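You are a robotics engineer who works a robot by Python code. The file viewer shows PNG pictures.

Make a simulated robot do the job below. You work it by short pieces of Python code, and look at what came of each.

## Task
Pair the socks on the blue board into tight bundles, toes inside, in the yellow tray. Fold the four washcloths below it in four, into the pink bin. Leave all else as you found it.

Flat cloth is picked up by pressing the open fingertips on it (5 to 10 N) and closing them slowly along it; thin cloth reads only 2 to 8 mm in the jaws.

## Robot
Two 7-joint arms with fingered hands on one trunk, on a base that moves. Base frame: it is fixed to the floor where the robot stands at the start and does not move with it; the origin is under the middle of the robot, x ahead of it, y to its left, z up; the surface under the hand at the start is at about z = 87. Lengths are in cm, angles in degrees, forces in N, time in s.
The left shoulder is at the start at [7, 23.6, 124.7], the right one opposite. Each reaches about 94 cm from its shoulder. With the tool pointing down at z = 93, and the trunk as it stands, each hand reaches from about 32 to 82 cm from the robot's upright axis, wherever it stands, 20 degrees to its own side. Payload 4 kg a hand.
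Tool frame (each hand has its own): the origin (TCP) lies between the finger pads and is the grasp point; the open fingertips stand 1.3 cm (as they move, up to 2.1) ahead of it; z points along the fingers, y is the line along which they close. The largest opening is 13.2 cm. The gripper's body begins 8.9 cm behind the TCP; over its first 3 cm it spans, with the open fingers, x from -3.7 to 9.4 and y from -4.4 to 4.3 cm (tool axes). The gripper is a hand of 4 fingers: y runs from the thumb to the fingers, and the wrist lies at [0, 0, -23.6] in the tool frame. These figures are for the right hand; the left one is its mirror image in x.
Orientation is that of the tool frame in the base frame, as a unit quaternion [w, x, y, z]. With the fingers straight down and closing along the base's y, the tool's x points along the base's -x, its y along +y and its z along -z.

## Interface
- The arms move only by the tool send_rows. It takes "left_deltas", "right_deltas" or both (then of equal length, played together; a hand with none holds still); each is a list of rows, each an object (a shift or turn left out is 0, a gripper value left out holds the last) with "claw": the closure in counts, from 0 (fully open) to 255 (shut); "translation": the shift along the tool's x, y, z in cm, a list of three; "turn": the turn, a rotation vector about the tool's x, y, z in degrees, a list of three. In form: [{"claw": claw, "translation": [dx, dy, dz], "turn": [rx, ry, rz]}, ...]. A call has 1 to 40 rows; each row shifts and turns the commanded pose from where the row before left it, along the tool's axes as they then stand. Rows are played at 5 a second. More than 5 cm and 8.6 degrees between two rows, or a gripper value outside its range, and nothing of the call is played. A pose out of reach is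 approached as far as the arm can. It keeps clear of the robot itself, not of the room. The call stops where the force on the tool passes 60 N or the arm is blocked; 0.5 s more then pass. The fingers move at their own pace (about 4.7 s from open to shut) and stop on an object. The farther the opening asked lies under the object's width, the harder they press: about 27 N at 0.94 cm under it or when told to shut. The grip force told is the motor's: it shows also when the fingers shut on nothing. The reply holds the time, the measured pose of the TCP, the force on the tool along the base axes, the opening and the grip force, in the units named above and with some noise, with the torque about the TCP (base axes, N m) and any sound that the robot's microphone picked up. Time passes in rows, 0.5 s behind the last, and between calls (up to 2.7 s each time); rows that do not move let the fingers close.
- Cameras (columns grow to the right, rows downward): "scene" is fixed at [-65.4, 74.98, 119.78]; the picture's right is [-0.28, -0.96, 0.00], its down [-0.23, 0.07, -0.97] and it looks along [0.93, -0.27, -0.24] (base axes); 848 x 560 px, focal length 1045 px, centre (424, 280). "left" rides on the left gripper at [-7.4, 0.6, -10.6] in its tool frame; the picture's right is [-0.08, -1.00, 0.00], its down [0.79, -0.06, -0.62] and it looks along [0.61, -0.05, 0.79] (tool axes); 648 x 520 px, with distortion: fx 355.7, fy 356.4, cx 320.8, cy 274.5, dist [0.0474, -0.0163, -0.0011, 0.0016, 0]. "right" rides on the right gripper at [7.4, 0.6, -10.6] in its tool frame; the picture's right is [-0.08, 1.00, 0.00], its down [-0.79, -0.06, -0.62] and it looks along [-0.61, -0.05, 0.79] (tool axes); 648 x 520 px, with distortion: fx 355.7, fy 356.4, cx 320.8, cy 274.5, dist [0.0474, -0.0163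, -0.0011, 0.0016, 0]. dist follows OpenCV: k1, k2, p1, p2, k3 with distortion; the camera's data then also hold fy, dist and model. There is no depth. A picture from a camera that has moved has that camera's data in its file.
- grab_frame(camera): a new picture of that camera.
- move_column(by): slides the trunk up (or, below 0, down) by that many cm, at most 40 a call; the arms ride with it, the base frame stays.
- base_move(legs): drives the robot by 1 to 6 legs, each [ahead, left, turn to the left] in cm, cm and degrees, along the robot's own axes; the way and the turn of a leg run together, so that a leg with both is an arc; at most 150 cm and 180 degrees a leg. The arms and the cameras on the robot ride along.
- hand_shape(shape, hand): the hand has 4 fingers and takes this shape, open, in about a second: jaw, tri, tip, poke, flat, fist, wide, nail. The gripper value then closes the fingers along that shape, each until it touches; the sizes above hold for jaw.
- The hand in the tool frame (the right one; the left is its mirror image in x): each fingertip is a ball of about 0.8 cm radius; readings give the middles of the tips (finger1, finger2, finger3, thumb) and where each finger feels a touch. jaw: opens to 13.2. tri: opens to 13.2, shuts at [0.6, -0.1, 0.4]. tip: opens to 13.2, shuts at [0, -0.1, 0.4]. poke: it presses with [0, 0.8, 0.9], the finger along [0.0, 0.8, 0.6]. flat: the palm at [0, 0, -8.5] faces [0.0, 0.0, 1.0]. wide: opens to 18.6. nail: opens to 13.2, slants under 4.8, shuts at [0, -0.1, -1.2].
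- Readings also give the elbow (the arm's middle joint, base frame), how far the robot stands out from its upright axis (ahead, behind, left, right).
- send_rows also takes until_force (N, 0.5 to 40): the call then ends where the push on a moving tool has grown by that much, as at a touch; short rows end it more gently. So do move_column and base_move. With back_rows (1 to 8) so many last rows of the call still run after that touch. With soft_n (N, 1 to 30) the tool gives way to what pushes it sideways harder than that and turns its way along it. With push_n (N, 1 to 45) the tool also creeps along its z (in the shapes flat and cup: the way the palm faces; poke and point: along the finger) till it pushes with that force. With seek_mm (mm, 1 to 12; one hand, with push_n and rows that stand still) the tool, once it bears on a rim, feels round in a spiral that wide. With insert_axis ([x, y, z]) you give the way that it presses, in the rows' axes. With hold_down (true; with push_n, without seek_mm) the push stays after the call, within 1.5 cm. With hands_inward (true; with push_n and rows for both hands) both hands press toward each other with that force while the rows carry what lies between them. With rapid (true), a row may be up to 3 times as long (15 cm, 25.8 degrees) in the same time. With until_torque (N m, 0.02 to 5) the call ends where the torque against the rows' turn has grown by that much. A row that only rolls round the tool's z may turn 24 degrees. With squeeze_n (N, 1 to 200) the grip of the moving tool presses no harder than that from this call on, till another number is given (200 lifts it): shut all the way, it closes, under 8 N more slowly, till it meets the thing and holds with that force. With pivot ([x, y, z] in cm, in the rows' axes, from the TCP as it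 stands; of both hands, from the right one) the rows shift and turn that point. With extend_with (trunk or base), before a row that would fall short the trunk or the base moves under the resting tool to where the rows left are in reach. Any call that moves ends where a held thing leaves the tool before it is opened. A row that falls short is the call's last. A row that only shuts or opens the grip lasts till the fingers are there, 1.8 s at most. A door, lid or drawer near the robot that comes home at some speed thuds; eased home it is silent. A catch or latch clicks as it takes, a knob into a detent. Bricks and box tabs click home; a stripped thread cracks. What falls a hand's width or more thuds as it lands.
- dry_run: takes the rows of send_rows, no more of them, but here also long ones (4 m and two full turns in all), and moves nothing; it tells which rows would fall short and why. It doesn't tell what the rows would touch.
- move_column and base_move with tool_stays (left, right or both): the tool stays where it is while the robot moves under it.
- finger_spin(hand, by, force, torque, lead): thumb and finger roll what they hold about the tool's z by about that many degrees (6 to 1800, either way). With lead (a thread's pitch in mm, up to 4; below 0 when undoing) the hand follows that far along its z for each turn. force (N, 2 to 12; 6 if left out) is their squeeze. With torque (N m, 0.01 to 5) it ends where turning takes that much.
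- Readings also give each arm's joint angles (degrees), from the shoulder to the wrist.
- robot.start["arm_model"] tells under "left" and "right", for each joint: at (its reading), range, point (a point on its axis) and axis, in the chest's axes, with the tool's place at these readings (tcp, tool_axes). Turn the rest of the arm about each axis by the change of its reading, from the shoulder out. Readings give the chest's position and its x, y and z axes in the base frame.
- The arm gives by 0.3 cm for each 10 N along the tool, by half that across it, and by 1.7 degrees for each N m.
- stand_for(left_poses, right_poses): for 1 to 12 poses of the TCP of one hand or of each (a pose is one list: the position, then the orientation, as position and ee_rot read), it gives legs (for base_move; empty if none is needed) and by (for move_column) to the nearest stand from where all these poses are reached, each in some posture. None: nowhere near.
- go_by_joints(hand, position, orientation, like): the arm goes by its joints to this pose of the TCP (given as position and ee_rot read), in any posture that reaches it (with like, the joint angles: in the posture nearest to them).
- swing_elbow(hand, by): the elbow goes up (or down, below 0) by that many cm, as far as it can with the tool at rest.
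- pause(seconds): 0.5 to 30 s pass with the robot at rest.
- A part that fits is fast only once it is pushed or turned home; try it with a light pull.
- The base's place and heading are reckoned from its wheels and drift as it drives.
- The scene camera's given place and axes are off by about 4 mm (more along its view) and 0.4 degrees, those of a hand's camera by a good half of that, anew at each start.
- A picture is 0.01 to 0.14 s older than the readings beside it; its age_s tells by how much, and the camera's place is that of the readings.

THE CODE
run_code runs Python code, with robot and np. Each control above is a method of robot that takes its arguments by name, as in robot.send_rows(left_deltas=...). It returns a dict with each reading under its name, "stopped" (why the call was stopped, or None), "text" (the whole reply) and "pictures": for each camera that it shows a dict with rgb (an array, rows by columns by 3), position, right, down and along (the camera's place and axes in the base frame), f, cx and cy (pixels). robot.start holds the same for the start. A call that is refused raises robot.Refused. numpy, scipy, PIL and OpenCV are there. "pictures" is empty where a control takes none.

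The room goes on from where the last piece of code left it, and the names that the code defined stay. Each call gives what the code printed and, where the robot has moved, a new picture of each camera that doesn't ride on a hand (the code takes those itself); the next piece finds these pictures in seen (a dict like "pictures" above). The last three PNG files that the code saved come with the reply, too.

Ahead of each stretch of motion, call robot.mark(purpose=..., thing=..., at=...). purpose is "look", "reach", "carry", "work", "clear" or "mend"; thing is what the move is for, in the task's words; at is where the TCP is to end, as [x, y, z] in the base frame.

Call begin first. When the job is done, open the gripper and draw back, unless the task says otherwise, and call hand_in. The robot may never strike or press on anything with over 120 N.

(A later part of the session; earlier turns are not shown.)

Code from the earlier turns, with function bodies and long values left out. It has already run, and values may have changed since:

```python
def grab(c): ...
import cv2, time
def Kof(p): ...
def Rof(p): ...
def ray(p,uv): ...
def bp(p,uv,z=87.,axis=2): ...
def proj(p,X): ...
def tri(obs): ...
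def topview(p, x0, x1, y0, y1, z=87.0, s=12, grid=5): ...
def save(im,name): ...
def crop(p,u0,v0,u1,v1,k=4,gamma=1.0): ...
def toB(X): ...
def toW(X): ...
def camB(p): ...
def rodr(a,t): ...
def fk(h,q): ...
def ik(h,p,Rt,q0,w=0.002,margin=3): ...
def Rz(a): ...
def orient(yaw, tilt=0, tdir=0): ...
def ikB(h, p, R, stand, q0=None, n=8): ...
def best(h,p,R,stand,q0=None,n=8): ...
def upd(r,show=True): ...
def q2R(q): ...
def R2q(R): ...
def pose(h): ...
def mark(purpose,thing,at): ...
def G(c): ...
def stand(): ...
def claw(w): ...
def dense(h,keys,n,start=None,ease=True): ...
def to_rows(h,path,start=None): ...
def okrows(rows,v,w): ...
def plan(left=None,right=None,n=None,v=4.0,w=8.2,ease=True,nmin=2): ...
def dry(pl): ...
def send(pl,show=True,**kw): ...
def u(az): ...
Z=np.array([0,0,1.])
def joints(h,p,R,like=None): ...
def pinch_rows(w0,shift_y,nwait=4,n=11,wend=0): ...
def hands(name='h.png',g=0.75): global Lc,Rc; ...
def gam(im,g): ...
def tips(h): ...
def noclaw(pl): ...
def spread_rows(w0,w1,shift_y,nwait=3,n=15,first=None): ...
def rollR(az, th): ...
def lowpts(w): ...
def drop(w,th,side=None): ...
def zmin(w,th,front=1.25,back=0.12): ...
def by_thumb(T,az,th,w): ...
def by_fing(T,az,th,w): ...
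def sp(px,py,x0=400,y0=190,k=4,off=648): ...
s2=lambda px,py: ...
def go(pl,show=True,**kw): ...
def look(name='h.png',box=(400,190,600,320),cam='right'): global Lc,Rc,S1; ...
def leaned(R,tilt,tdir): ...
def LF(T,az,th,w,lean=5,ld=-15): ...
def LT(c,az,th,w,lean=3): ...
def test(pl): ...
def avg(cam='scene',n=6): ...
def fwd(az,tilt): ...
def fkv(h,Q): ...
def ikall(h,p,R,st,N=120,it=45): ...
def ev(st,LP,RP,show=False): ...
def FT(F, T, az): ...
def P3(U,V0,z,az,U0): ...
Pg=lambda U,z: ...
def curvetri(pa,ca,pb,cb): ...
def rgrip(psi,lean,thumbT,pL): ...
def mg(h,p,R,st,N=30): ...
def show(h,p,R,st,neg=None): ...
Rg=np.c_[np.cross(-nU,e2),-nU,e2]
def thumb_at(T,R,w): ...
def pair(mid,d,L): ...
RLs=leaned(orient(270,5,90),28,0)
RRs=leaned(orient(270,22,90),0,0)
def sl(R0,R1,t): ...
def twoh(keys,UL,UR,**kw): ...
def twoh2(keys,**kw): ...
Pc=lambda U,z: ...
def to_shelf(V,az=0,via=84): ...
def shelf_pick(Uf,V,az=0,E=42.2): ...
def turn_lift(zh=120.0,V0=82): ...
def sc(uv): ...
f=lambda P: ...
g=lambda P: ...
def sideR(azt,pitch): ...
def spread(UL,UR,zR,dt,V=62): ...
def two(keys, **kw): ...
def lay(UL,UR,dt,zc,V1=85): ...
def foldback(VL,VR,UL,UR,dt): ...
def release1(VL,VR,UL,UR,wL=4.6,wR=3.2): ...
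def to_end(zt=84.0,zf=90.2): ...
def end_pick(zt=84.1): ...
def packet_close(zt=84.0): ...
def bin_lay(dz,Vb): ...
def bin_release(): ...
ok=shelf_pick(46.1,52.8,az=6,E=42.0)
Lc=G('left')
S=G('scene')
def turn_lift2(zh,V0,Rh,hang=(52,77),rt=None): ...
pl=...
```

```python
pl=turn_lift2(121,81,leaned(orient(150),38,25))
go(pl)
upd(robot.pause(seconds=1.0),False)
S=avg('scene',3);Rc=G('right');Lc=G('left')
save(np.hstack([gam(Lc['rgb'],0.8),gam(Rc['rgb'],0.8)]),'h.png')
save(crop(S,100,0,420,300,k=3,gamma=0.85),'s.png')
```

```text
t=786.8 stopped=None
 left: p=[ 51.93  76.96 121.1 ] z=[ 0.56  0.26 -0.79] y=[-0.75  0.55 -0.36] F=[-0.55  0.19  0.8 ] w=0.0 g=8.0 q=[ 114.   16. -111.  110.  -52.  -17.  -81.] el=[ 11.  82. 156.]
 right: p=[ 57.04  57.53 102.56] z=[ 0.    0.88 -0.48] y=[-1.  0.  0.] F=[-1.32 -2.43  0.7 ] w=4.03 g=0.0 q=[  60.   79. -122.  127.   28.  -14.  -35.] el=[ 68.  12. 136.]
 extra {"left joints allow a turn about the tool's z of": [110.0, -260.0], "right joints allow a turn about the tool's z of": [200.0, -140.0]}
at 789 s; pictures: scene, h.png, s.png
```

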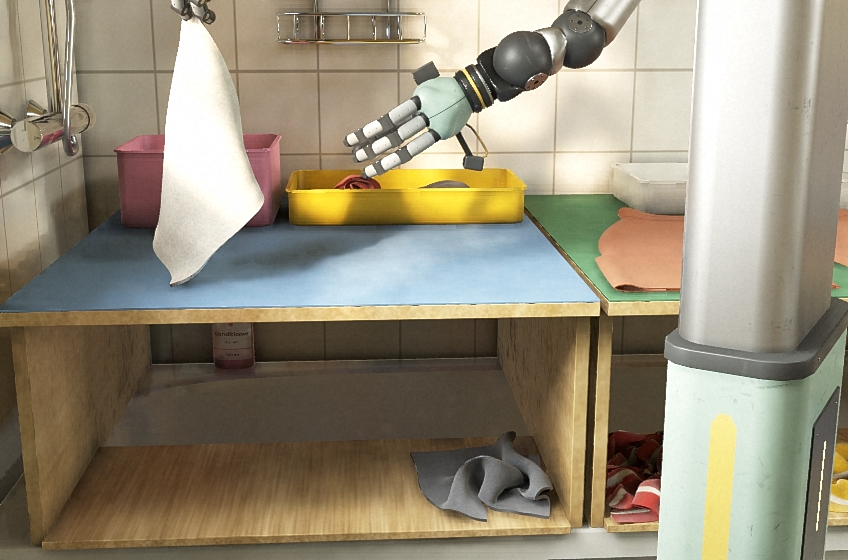

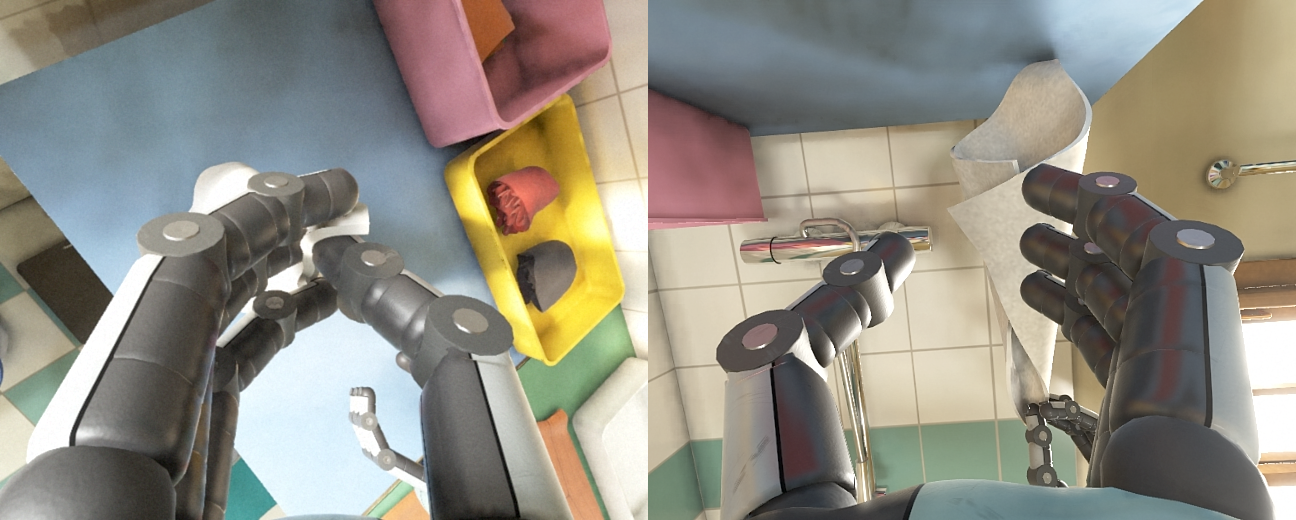

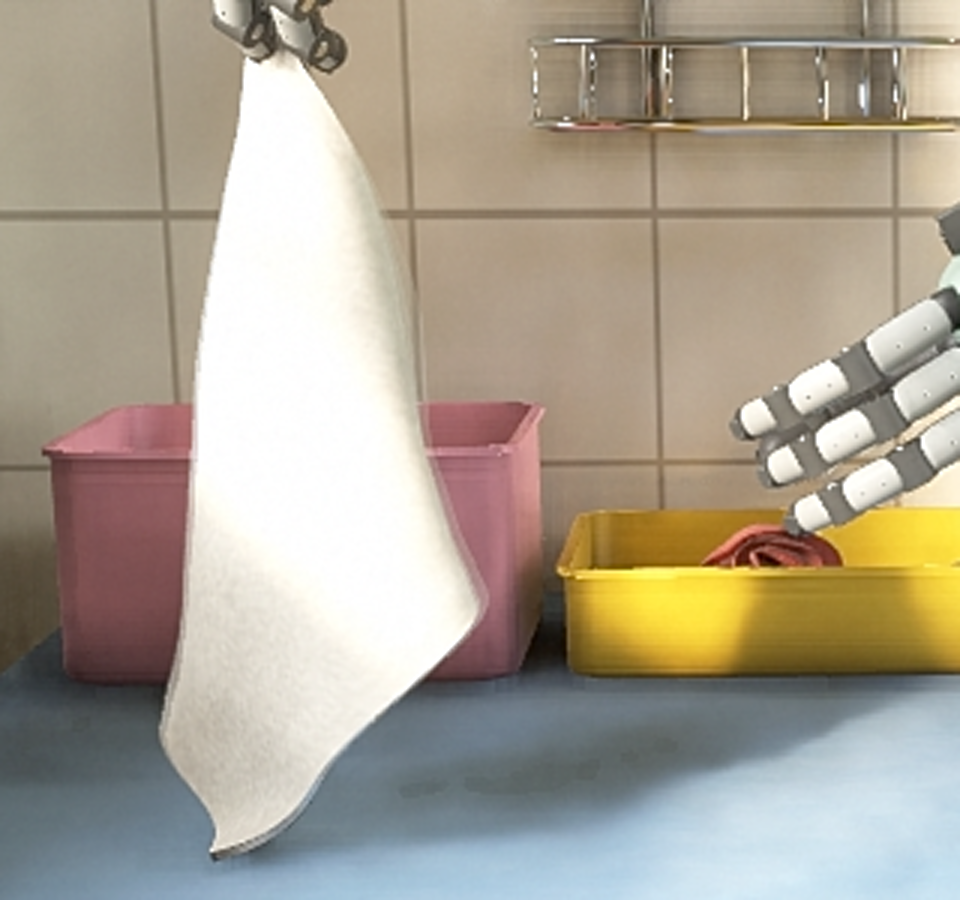

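```python
Rc=avg('right',3);Lc=avg('left',3);S=avg('scene',4)
pL,RL=pose('left')
a=crop(Rc,270,40,470,440,k=2.5)[::-1,::-1]
ims=crop(S,130,0,330,300,k=1000/300)
print(a.shape,ims.shape)
ims=ims.copy()
for V_ in np.arange(66,80,2.):
    X=bp(Rc,(300,210),V_,1); uv=np.array(proj(S,X))-np.array([3.5,4.5])
    print(V_,X.round(1),round(np.linalg.norm(X-pL),1),uv.round(0),np.round(proj(Lc,X)))
    cv2.circle(ims,(int((uv[0]-130)*1000/300),int(uv[1]*1000/300)),4,(255,0,0),-1)
save(np.hstack([a,cv2.resize(ims,(667,1000))]),'h.png')
```

```text
(1000, 500, 3) (1000, 667, 3)
66.0 [ 58.5  66.  100.8] 24.0 [299. 165.] [344. 297.]
68.0 [ 58.7  68.  100.7] 23.3 [283. 165.] [336. 280.]
70.0 [ 58.9  70.  100.7] 22.7 [268. 165.] [328. 263.]
72.0 [ 59.1  72.  100.7] 22.2 [253. 165.] [319. 245.]
74.0 [ 59.3  74.  100.6] 22.0 [238. 166.] [311. 226.]
76.0 [ 59.5  76.  100.6] 21.9 [223. 166.] [302. 207.]
78.0 [ 59.7  78.  100.6] 22.0 [208. 166.] [292. 187.]
at 791 s; pictures: h.png
```

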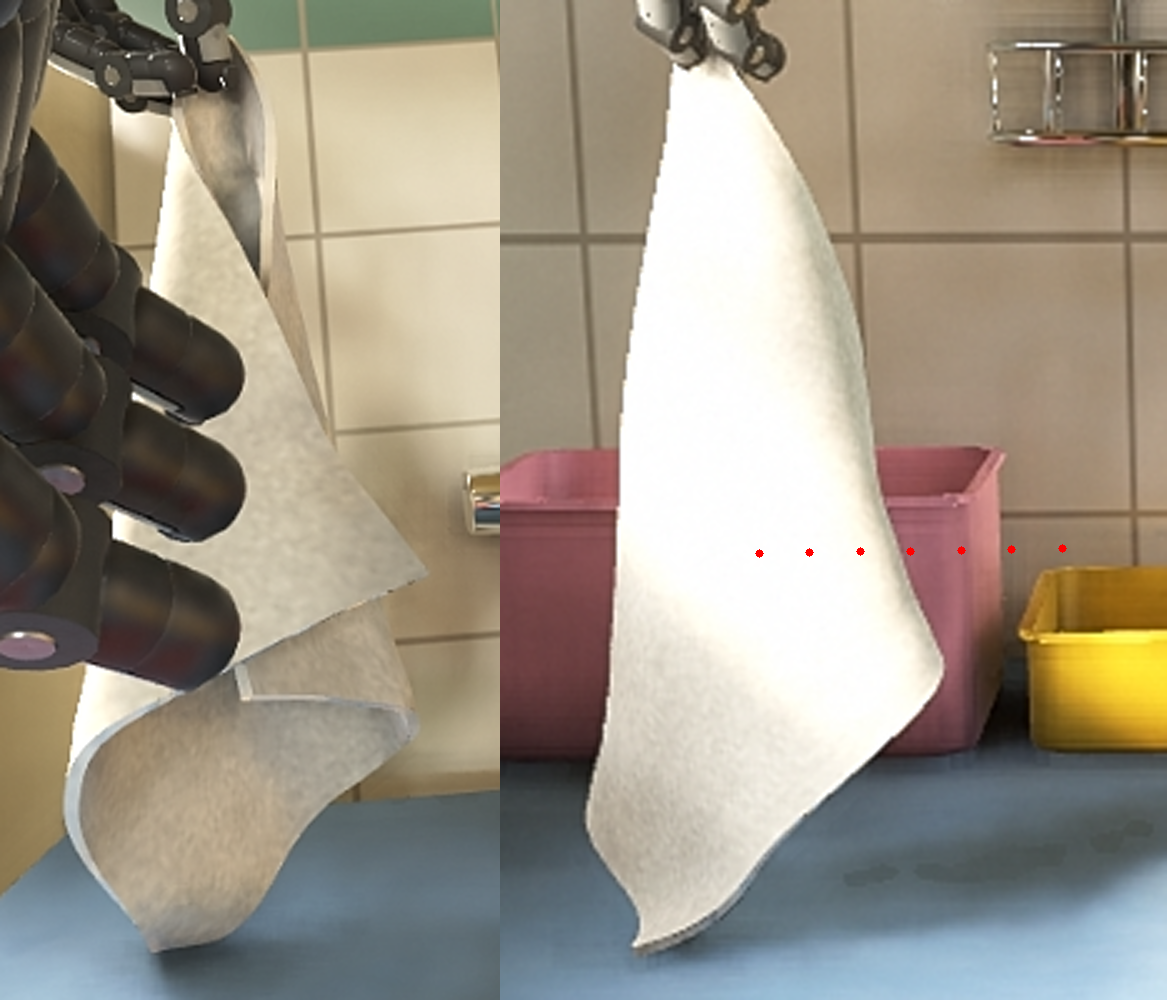

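```python
mark('reach','second corner of the white washcloth',[53,69,101.5])
Rz=lambda a:rodr([0,0,1.],np.radians(a))
pl=plan(left=[(1,pL+np.array([0,0,0.4]),Rz(-52)@RL,None)],right=[(1,[60.3,62,104],sideR(135,18),claw(3.4))],v=2,w=6)
print(len(pl['left_deltas']),test(pl))
go(pl)
upd(robot.pause(seconds=1.0),False)
S=avg('scene',3);Rc=G('right');Lc=G('left')
save(np.hstack([gam(Rc['rgb'],0.9)[::-1,::-1],cv2.resize(crop(S,130,0,430,300,k=2),(520,520))]),'h.png')
```

```text
12 (True, 'every row is in reach')
t=793.4 stopped=None
 left: p=[ 51.92  77.   121.57] z=[ 0.55 -0.28 -0.79] y=[-0.03  0.93 -0.35] F=[-0.67  0.27  1.  ] w=0.0 g=8.4 q=[ 112.   25. -116.   97.  -31.   21. -143.] el=[  6.  85. 153.]
 right: p=[ 60.27  62.06 104.01] z=[-0.67  0.67 -0.31] y=[-0.71 -0.71  0.  ] F=[-0.82 -0.48  1.  ] w=3.56 g=0.0 q=[  71.   66. -116.   90.    4.   49.  -36.] el=[ 70.  20. 136.]
 extra {"left joints allow a turn about the tool's z of": [40.0, -340.0], "right joints allow a turn about the tool's z of": [250.0, -150.0]}
at 795 s; pictures: scene, h.png
```

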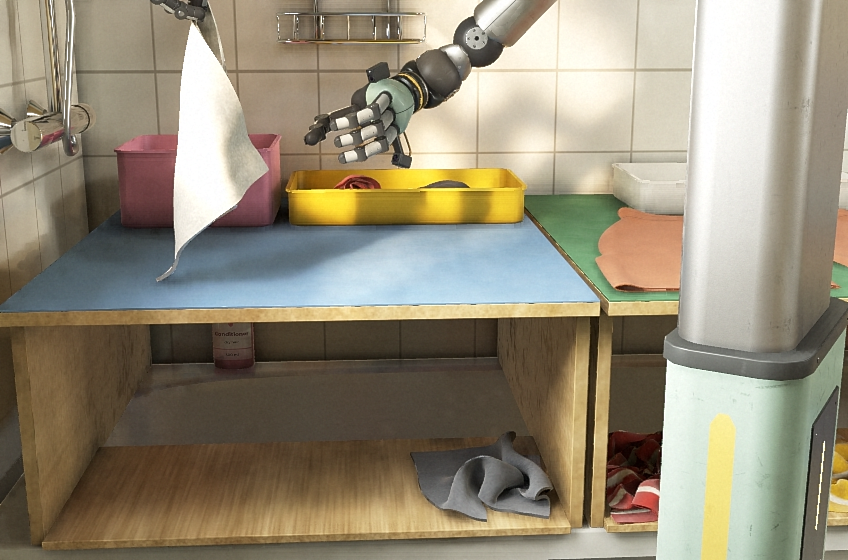

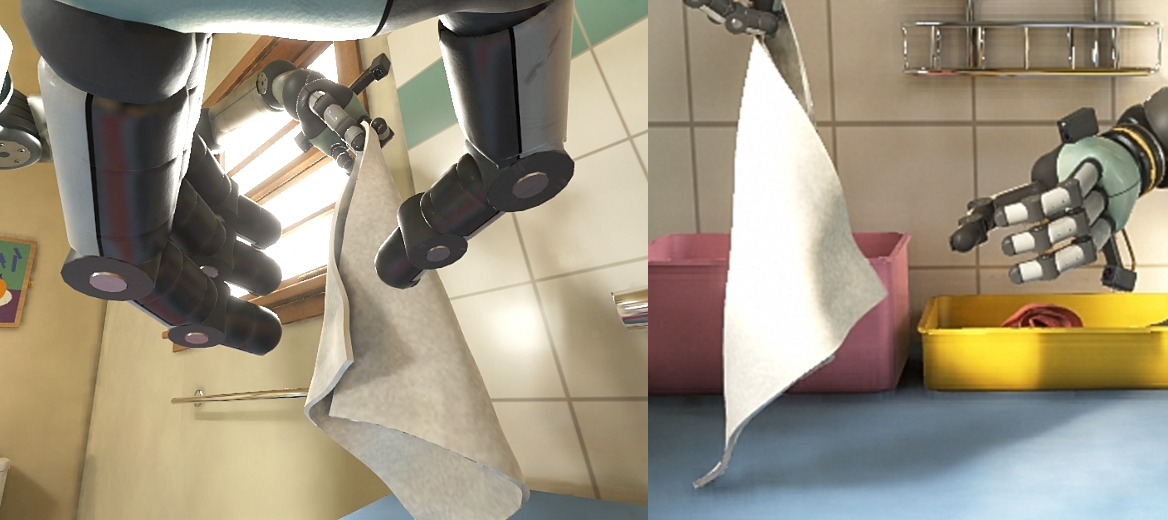

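```python
save(np.hstack([crop(Rc,240,60,380,320,k=4,gamma=0.9)[::-1,::-1],cv2.resize(crop(S,190,60,290,230,k=6),(612,1040))]),'h.png')
Dc,e=tri([(Rc,(295,157)),(S,sc((268,169)))]);print(Dc,e,np.linalg.norm(Dc-pose('left')[0]))
print('BR',tri([(Rc,(319,105)),(S,sc((237,207)))]))
```

```text
[ 54.72  69.75 100.83] [0.04991130126010514, 0.04991130126012031] 22.14364077735318
BR (array([48.91, 73.36, 97.32]), [0.4004086299992134, 0.40040862999920523])
at 795 s; pictures: h.png
```

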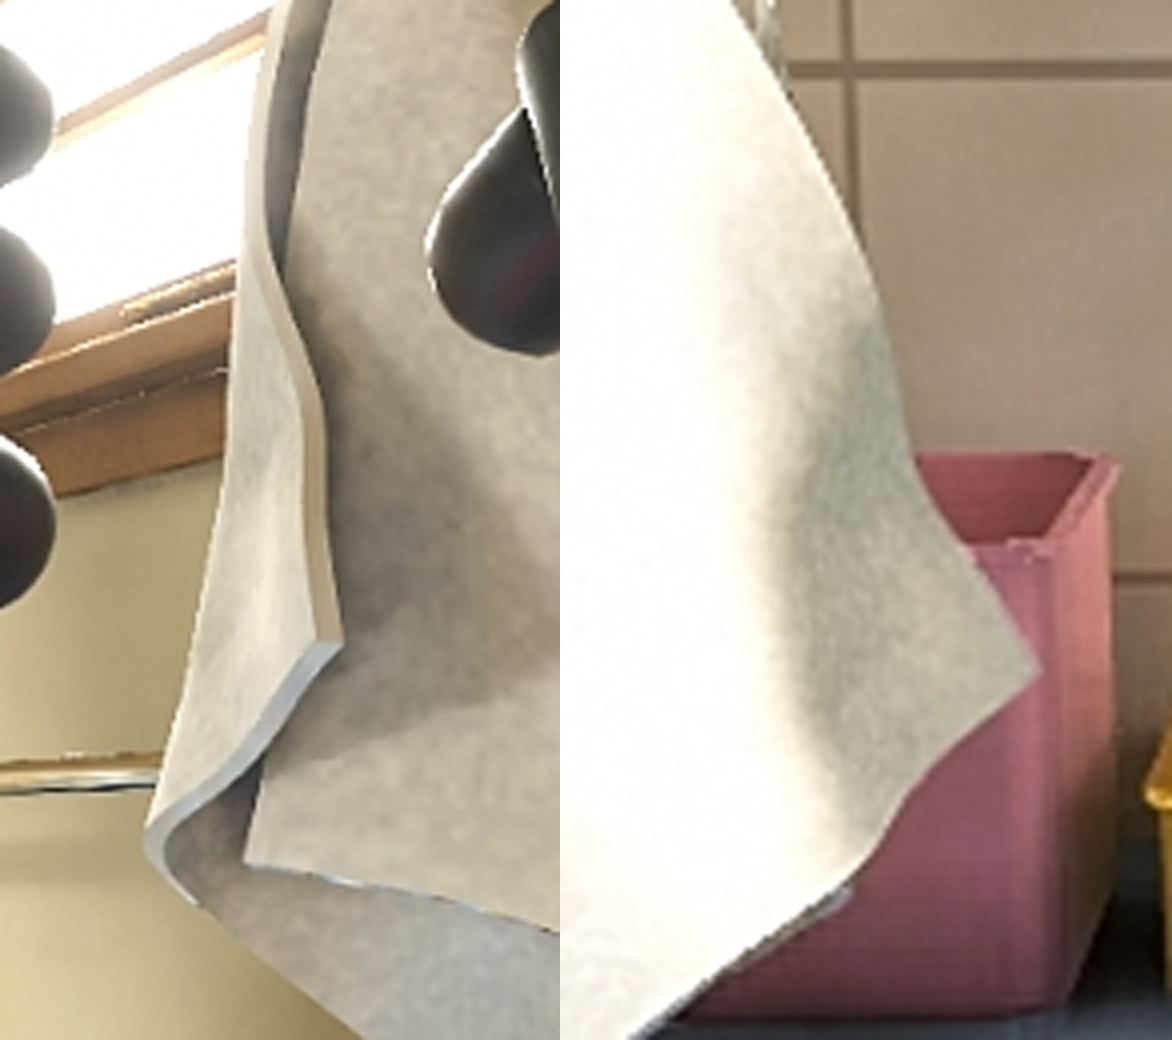

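```python
Dc,e=tri([(Rc,(297.8,159)),(S,sc((268.5,169.2)))]);print(Dc,e)
up=curvetri(S,[sc(x) for x in [(262,159),(255.4,148.2),(248,134.3),(241.5,107.4)]],Rc,[(297.8,159),(300,190),(301,214.8),(313.5,254.8),(313,300)])
lo=curvetri(S,[sc(x) for x in [(260,176),(252,182.5),(246,192)]],Rc,[(297.8,159),(308,143),(319.8,127.3),(341,109.8)])
print(up,lo)
```

```text
[ 54.57  69.68 100.89] [0.11374577427132776, 0.11374577427132754]
[[ 54.    70.4  102.17   0.19]
 [ 53.46  71.14 103.62   0.04]
 [ 52.69  71.92 105.46   0.11]
 [ 51.66  72.49 108.88   0.23]] [[ 52.84  70.64 100.17   0.22]
 [ 51.3   71.53  99.59   0.17]
 [ 49.28  72.13  98.73   0.26]]
at 795 s; pictures: none, as the robot has not moved
```

```python
e1=np.array([-0.337,0.444,0.83]);Ra=sideR(142,26)
G0=Dc+2.0*e1+1.9*Ra[:,2];print(G0)
pl=plan(right=[(0.55,G0-4.6*Ra[:,2],Ra,claw(3.0)),(1,G0,Ra,None)],v=1.6,w=4)
print(len(pl['right_deltas']),test(pl))
go(pl)
S=G('scene');Rc=G('right')
save(np.hstack([gam(Rc['rgb'],0.9)[::-1,::-1],cv2.resize(crop(S,170,80,350,260,k=3),(520,520))]),'h.png')
```

```text
[ 52.55  71.62 101.72]
12 (True, 'every row is in reach')
t=797.6 stopped=None
 left: p=[ 51.88  77.01 121.58] z=[ 0.55 -0.28 -0.79] y=[-0.03  0.93 -0.35] F=[-0.43  0.11  1.1 ] w=0.0 g=8.0 q=[ 112.   25. -116.   97.  -31.   21. -142.] el=[  6.  85. 153.]
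 right: p=[ 52.52  71.6  101.76] z=[-0.71  0.56 -0.44] y=[-0.61 -0.79 -0.01] F=[-0.03 -0.31  1.3 ] w=3.04 g=0.1 q=[  77.   49. -118.   88.   -3.   38.  -35.] el=[ 70.  30. 135.]
 extra {"right joints allow a turn about the tool's z of": [240.0, -150.0]}
at 798 s; pictures: scene, h.png
```

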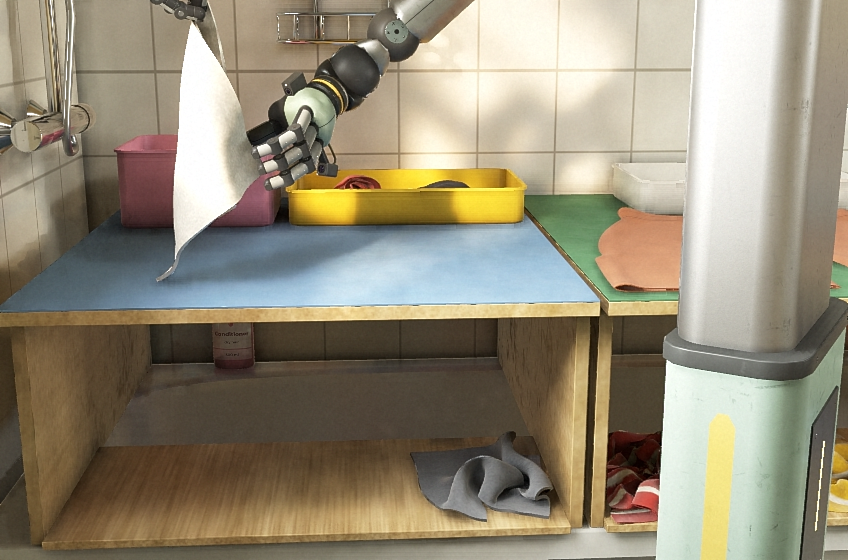

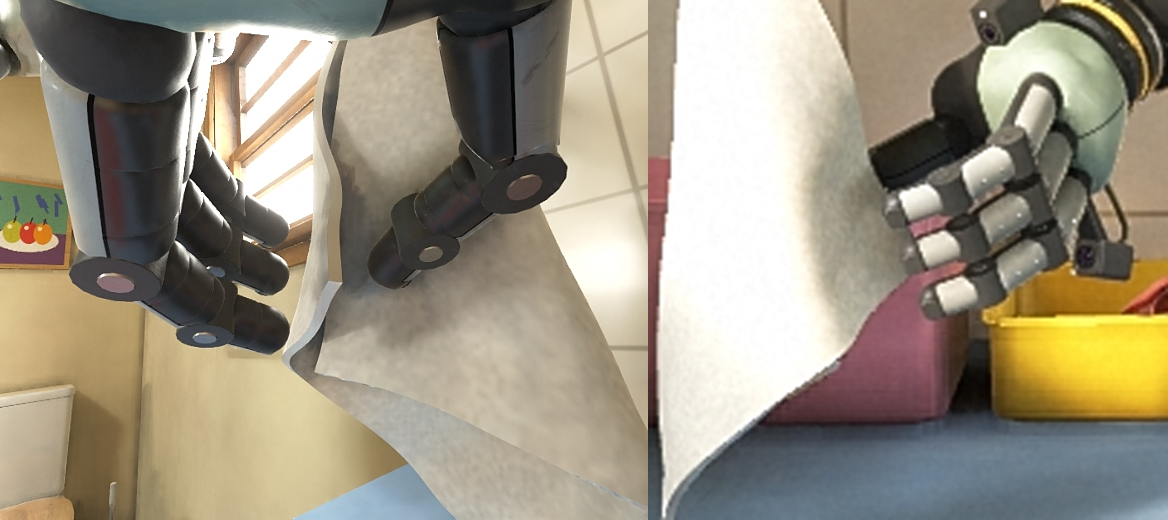

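```python
print(np.round(proj(Rc,Dc)),'seen (311,235)')
def closeR(n=7):
    p,R=pose('right')
    pl=plan(right=[(1,p,R,255)],n=5,ease=False); pl['right_deltas']+=[{}]*(n-4)
    go(pl,squeeze_n=8)
closeR()
S=G('scene');Rc=G('right')
save(np.hstack([gam(Rc['rgb'],0.9)[::-1,::-1],cv2.resize(crop(S,170,80,350,260,k=3),(520,520))]),'h.png')
print(tips('right'),np.linalg.norm(pose('left')[0]-pose('right')[0]))
```

```text
[324. 239.] seen (311,235)
t=801.7 stopped=None
 left: p=[ 51.89  77.02 121.57] z=[ 0.55 -0.28 -0.79] y=[-0.03  0.93 -0.35] F=[-0.47  0.31  1.  ] w=0.0 g=8.0 q=[ 112.   25. -116.   97.  -31.   21. -142.] el=[  6.  85. 153.]
 right: p=[ 52.48  71.63 101.75] z=[-0.71  0.55 -0.44] y=[-0.61 -0.79 -0.  ] F=[-0.33 -0.38  1.5 ] w=0.0 g=8.1 q=[  77.   49. -118.   88.   -3.   38.  -35.] el=[ 70.  30. 135.]
 extra {'left_mean force': [-0.43, 0.19, 1.02], 'right_mean force': [-0.33, -0.17, 1.34], "right joints allow a turn about the tool's z of": [240.0, -150.0]}
[[ 53.07  71.31  99.52]
 [ 51.3   71.21 101.53]
 [ 51.41  72.39 103.71]
 [ 52.66  72.44 101.49]] 20.54718958884645
at 802 s; pictures: scene, h.png
```

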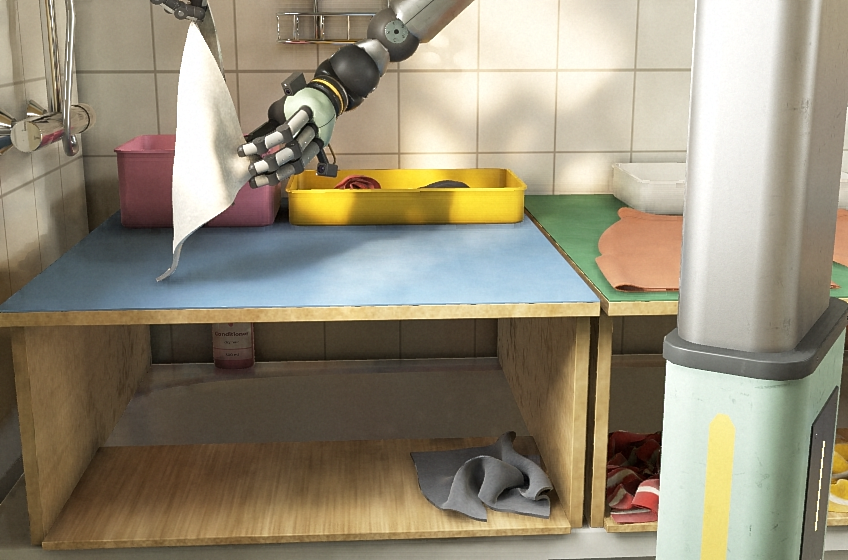

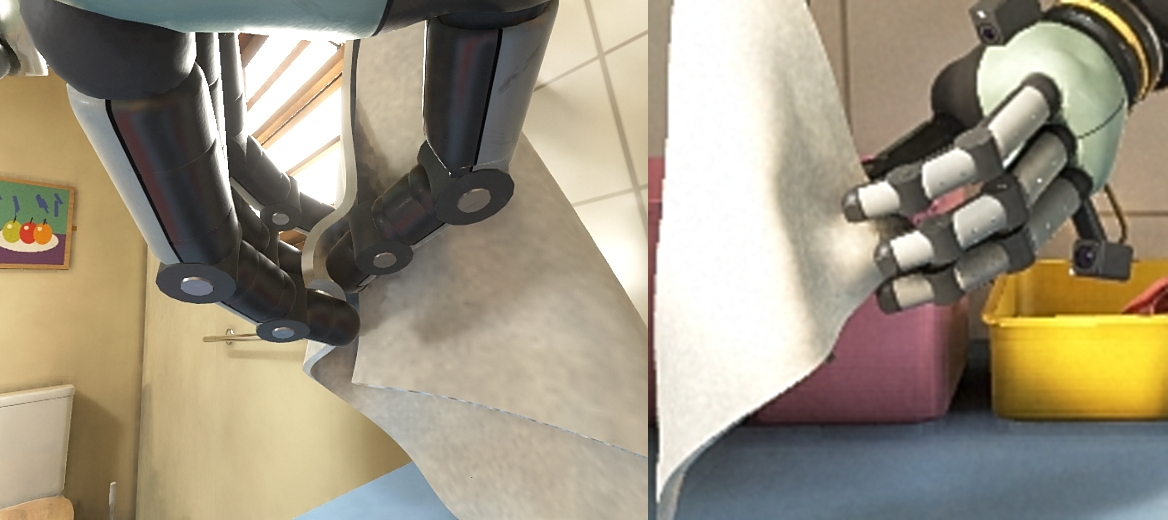

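```python
def spread2(UL,UR,zR,dt,psi0,lean0,dir0,V=62):
    pL,RL=pose('left');pR,RR_=pose('right')
    a3=np.array([UL,V,zR-dt]);b3=np.array([UR,V,zR]);L1=np.linalg.norm(a3-b3);L0=np.linalg.norm(pL-pR)
    d0=(pR-pL)/L0;d1=(b3-a3)/L1;m0=(pL+pR)/2;m1=(a3+b3)/2
    kl=[];kr=[]
    for t in (.25,.5,.75):
        d=(1-t)*d0+t*d1+np.array([0,-0.2,0])*np.sin(np.pi*t)
        a,b_=pair((1-t)*m0+t*m1+1.8*Z*np.sin(np.pi*t),d,min(L0,L1)-0.5)
        R=leaned(orient(psi0+(270-psi0)*t),lean0+(28-lean0)*t,dir0*(1-t))
        kl.append((t,a,R,None));kr.append((t,b_,sl(RR_,RRs,t),None))
    return plan(left=kl+[(1,a3,RLs,None)],right=kr+[(1,b3,RRs,None)],v=2,w=7.5)
UL,UR,dt=38.9,59.6,0.0
mark('work','spread the white washcloth',[UL,62,113.6])
pl=spread2(UL,UR,113.6,dt,98,38,-27)
print(len(pl['left_deltas']),test(pl))
go(pl)
upd(robot.pause(seconds=1.0),False)
hands()
```

```text
30 (True, 'every row is in reach')
t=808.0 stopped=None
 left: p=[ 38.91  61.96 113.73] z=[ 0.46  0.08 -0.88] y=[ 0.04 -1.   -0.08] F=[-0.38  0.33  0.8 ] w=0.0 g=7.7 q=[ 104.   15. -103.  136.  -66.  -24.   65.] el=[ 13.  83. 150.]
 right: p=[ 59.64  61.96 113.54] z=[-0.    0.37 -0.93] y=[-0.   -0.93 -0.37] F=[-0.64 -1.77 -0.2 ] w=0.0 g=8.4 q=[ 116.   57. -122.  126.  -55.   -6.  -59.] el=[ 70.  25. 150.]
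 extra {"left joints allow a turn about the tool's z of": [240.0, -110.0], "right joints allow a turn about the tool's z of": [230.0, -110.0]}
at 809 s; pictures: scene, h.png
```

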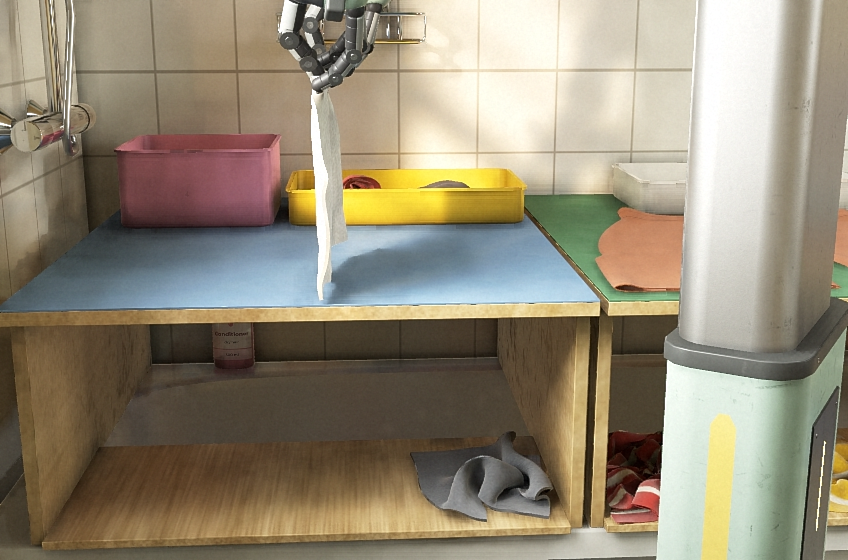

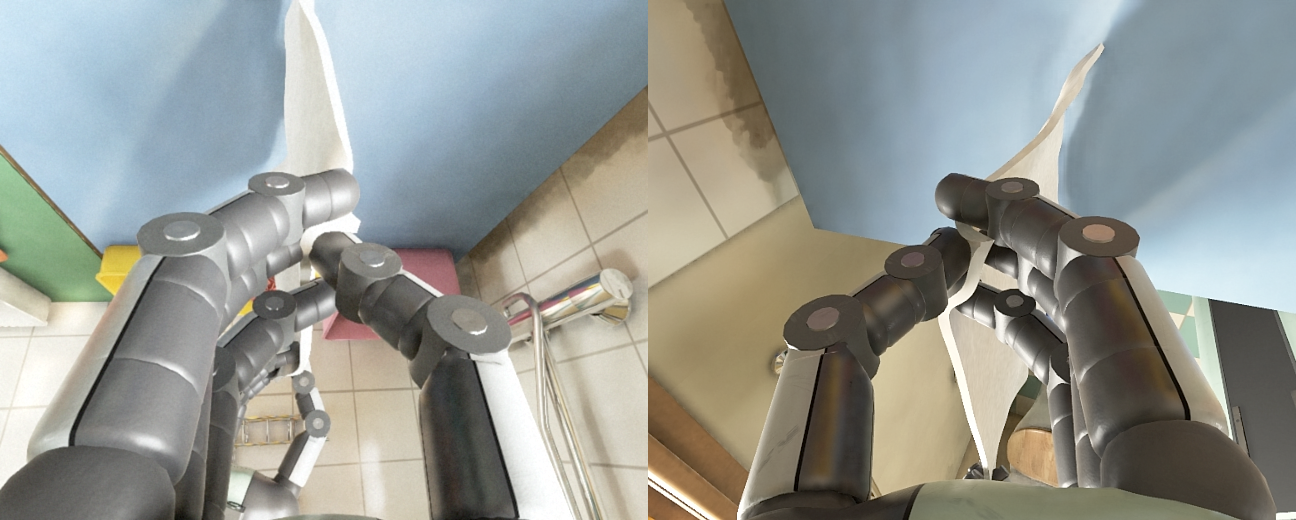

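```python
S=avg('scene',3);Rc=G('right');Lc=G('left')
print('far',tri([(Rc,(454,45)),(S,sc((345,239)))]))
for U_ in (35.5,36.3,37): print(bp(S,sc((321.5,299)),U_,0))
print(curvetri(S,[sc(x) for x in [(313,140),(316,180),(319,230),(320,270),(321,295)]],Lc,[(350,165),(338,110),(328,55),(312,15),(303,0)]))
save(crop(S,280,60,380,320,k=4,gamma=1.3),'s.png')
```

```text
far (array([62.93, 60.23, 89.76]), [0.14736794599379172, 0.147367945993805])
[35.5  62.78 88.59]
[36.3  62.8  88.38]
[37.   62.82 88.19]
[[ 40.25  63.45 106.1    0.12]
 [ 40.84  63.23 101.41   0.05]
 [ 43.02  63.09  95.08   0.03]
 [ 45.54  63.15  89.57   0.1 ]
 [ 47.16  63.15  85.96   0.12]]
at 810 s; pictures: s.png
```

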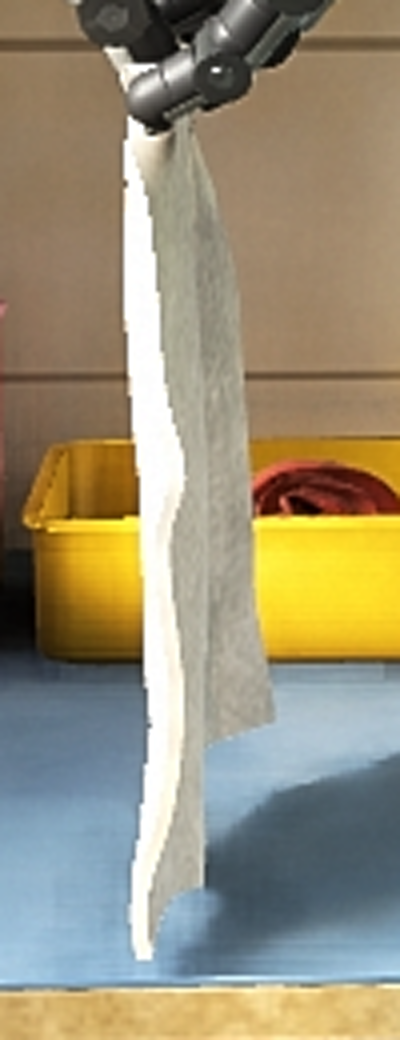

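```python
Lc=avg('left',4);Rc=avg('right',4)
def ov(c,h,box,k=6,g=1.2):
    im=crop(c,*box,k=k,gamma=g).copy();p,R=pose(h)
    for zz in (0.4,-1,-2,-3):
        for xx in (-2.3,0,2.3):
            uv=proj(c,p+R@np.array([xx,0,zz]));q=(int((uv[0]-box[0])*k),int((uv[1]-box[1])*k))
            cv2.circle(im,q,3,(255,0,0) if xx==0 else (0,160,255),-1)
            if xx==0: cv2.putText(im,str(zz),(q[0]+5,q[1]),0,0.5,(255,0,0),1)
    return im
save(np.hstack([ov(Lc,'left',(260,150,390,330)),ov(Rc,'right',(260,150,390,330),g=0.8)]),'h.png')
```

```text
at 810 s; pictures: h.png
```

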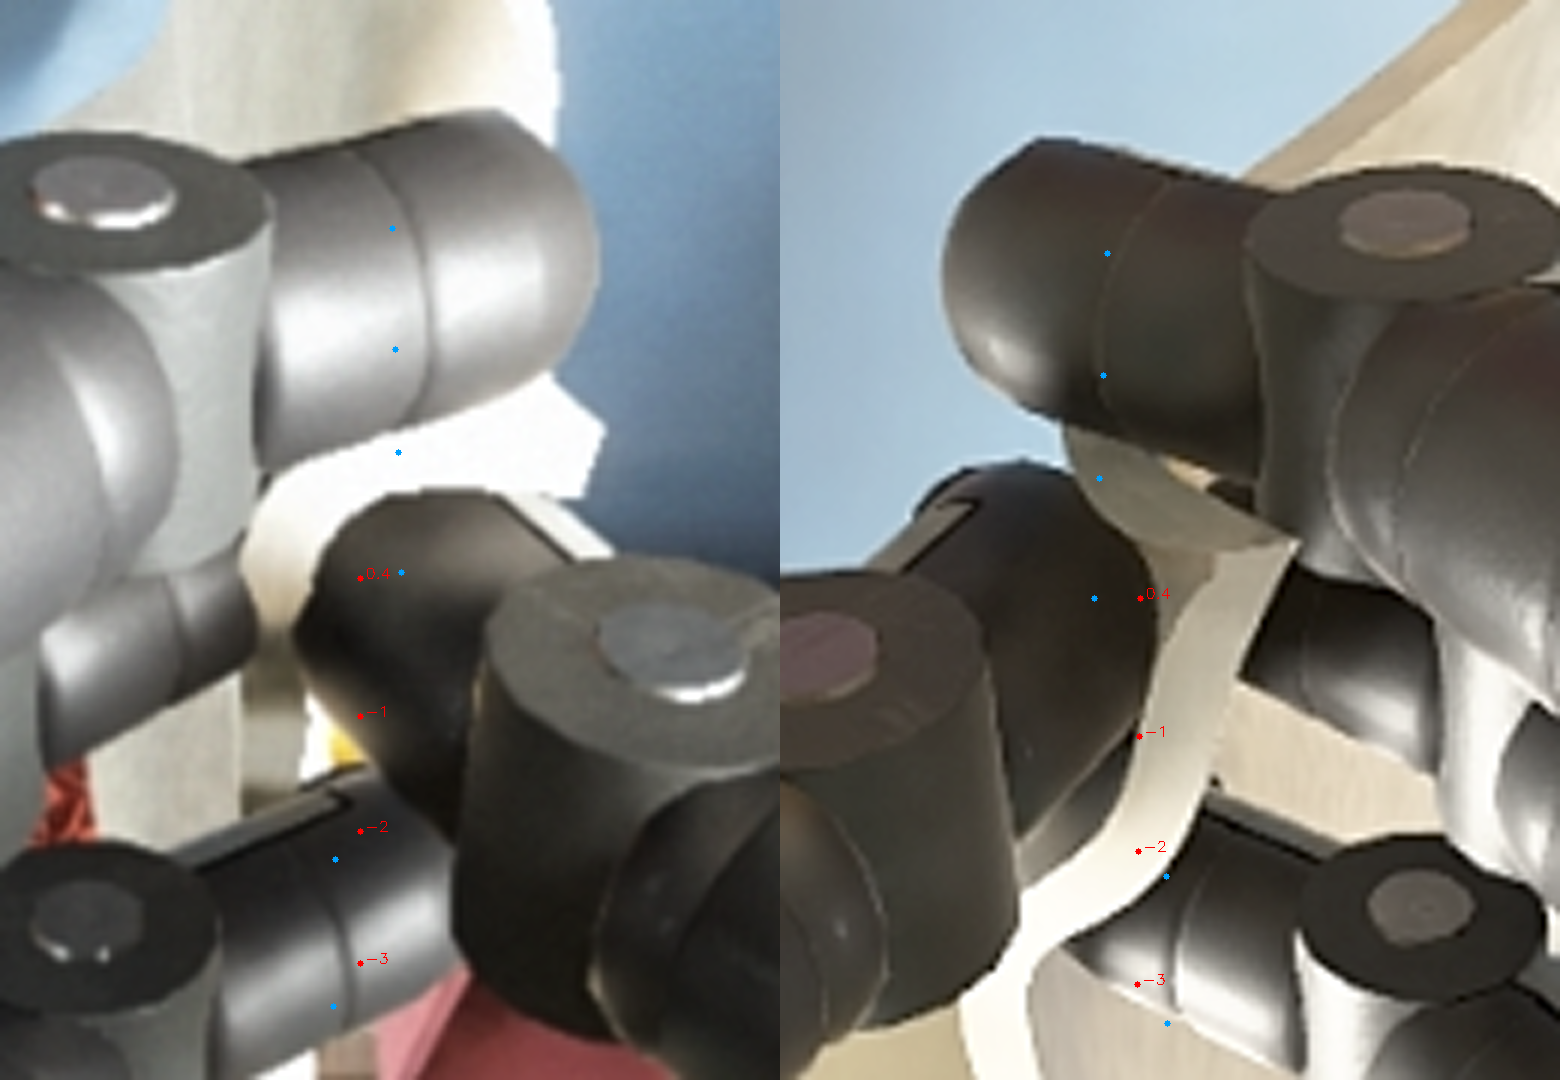

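```python
dt=-1.3
mark('work','white washcloth, first fold',[UL,85,98.5])
pl=lay(UL,UR-0.1,dt,111.4)
print(len(pl['left_deltas']),test(pl))
go(pl)
hands()
S=avg('scene',3);save(crop(S,100,130,400,340,k=3,gamma=1.1),'s.png')
```

```text
25 (True, 'every row is in reach')
t=816.0 stopped=None
 left: p=[38.95 85.01 98.55] z=[ 0.31 -0.1  -0.95] y=[-0.04 -0.99  0.09] F=[-0.18  0.37  1.1 ] w=0.0 g=8.2 q=[  88.   32. -113.   92.  -47.    2.    4.] el=[  3.  87. 140.]
 right: p=[59.56 85.28 97.35] z=[-0.    0.09 -1.  ] y=[ 0.   -1.   -0.09] F=[-0.17 -1.57 -0.1 ] w=0.0 g=8.4 q=[  88.   -1. -130.   42.  -54.   25.  -71.] el=[ 54.  55. 139.]
 extra {"left joints allow a turn about the tool's z of": [190.0, -180.0], "right joints allow a turn about the tool's z of": [290.0, -110.0]}
at 816 s; pictures: scene, h.png, s.png
```

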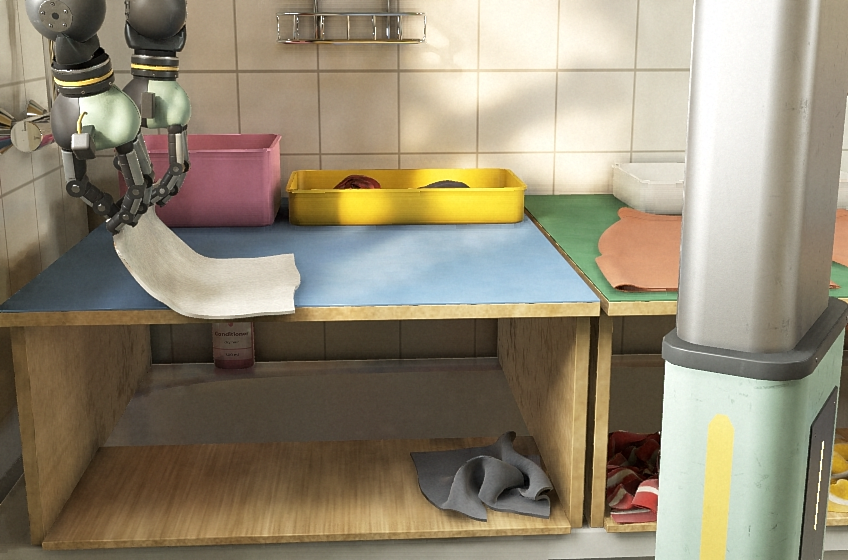

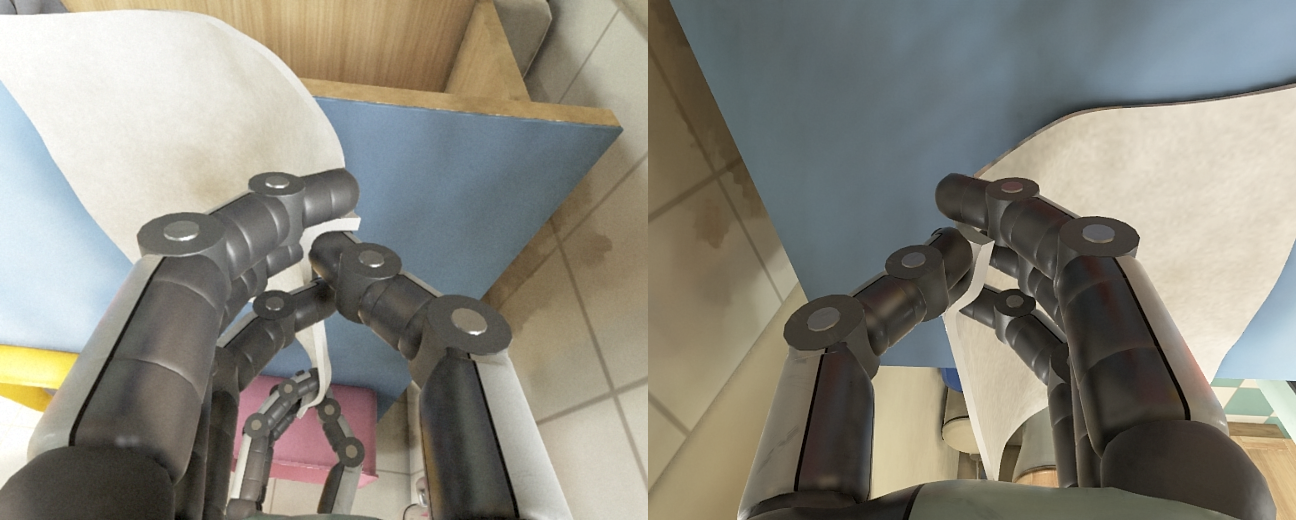

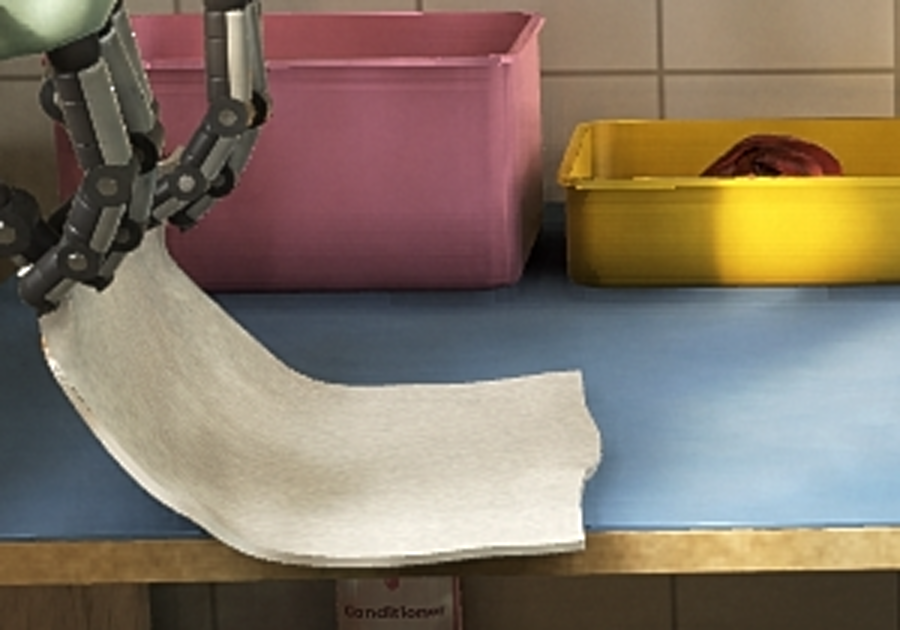

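```python
Lc=G('left');Rc=G('right')
for uv,z in [((294.7,311),87.5),((294,295),87.8),((300,280),88.2),((295,262),87.8),((293.5,253.7),87.8),((220,315),87.0)]:
    print(uv,bp(S,sc(uv),z).round(1))
for uv in [(0,10),(0,80),(50,155),(100,12),(190,12)]: print('L',uv,bp(Lc,uv,87.7).round(1))
for uv in [(647,85),(560,100),(450,108),(647,245),(610,305),(575,360)]: print('R',uv,bp(Rc,uv,87.8).round(1))
```

```text
(294.7, 311) [34.6 65.8 87.5]
(294, 295) [40.5 66.1 87.8]
(300, 280) [46.1 65.7 88.2]
(295, 262) [57.7 66.8 87.8]
(293.5, 253.7) [62.8 67.2 87.8]
(220, 315) [35.3 74.2 87. ]
L (0, 10) [37.1 68.  87.7]
L (0, 80) [40.7 65.3 87.7]
L (50, 155) [45.9 65.1 87.7]
L (100, 12) [36.7 73.1 87.7]
L (190, 12) [36.2 77.5 87.7]
R (647, 85) [62.2 70.7 87.8]
R (560, 100) [61.8 74.3 87.8]
R (450, 108) [61.8 79.4 87.8]
R (647, 245) [53.3 66.8 87.8]
R (610, 305) [48.4 66.9 87.8]
R (575, 360) [42.5 67.2 87.8]
at 816 s; pictures: none, as the robot has not moved
```

```python
VL,VR,UL,UR=66.1,69.8,39.0,59.5
mark('work','white washcloth, first fold',[UL,VL,90.9])
pl=foldback(VL,VR,UL,UR,dt)
print(len(pl['left_deltas']),test(pl))
go(pl)
hands()
S=avg('scene',3);save(crop(S,140,190,380,340,k=4,gamma=1.1),'s.png')
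```

```text
18 (True, 'every row is in reach')
t=821.0 stopped=None
 left: p=[39.13 66.55 90.91] z=[ 0.2   0.37 -0.91] y=[ 0.09 -0.93 -0.36] F=[-0.22  0.57  0.8 ] w=0.0 g=7.5 q=[  78.   -3. -121.  100.  -73.  -41.   57.] el=[ 21.  77. 133.]
 right: p=[59.42 70.34 90.81] z=[ 0.    0.42 -0.91] y=[ 0.   -0.91 -0.42] F=[-0.33 -1.81  0.4 ] w=0.0 g=8.0 q=[  83.   39. -125.   97.  -27.  -18.  -75.] el=[ 69.  37. 137.]
 extra {"left joints allow a turn about the tool's z of": [240.0, -120.0], "right joints allow a turn about the tool's z of": [350.0, -110.0]}
at 821 s; pictures: scene, h.png, s.png
```

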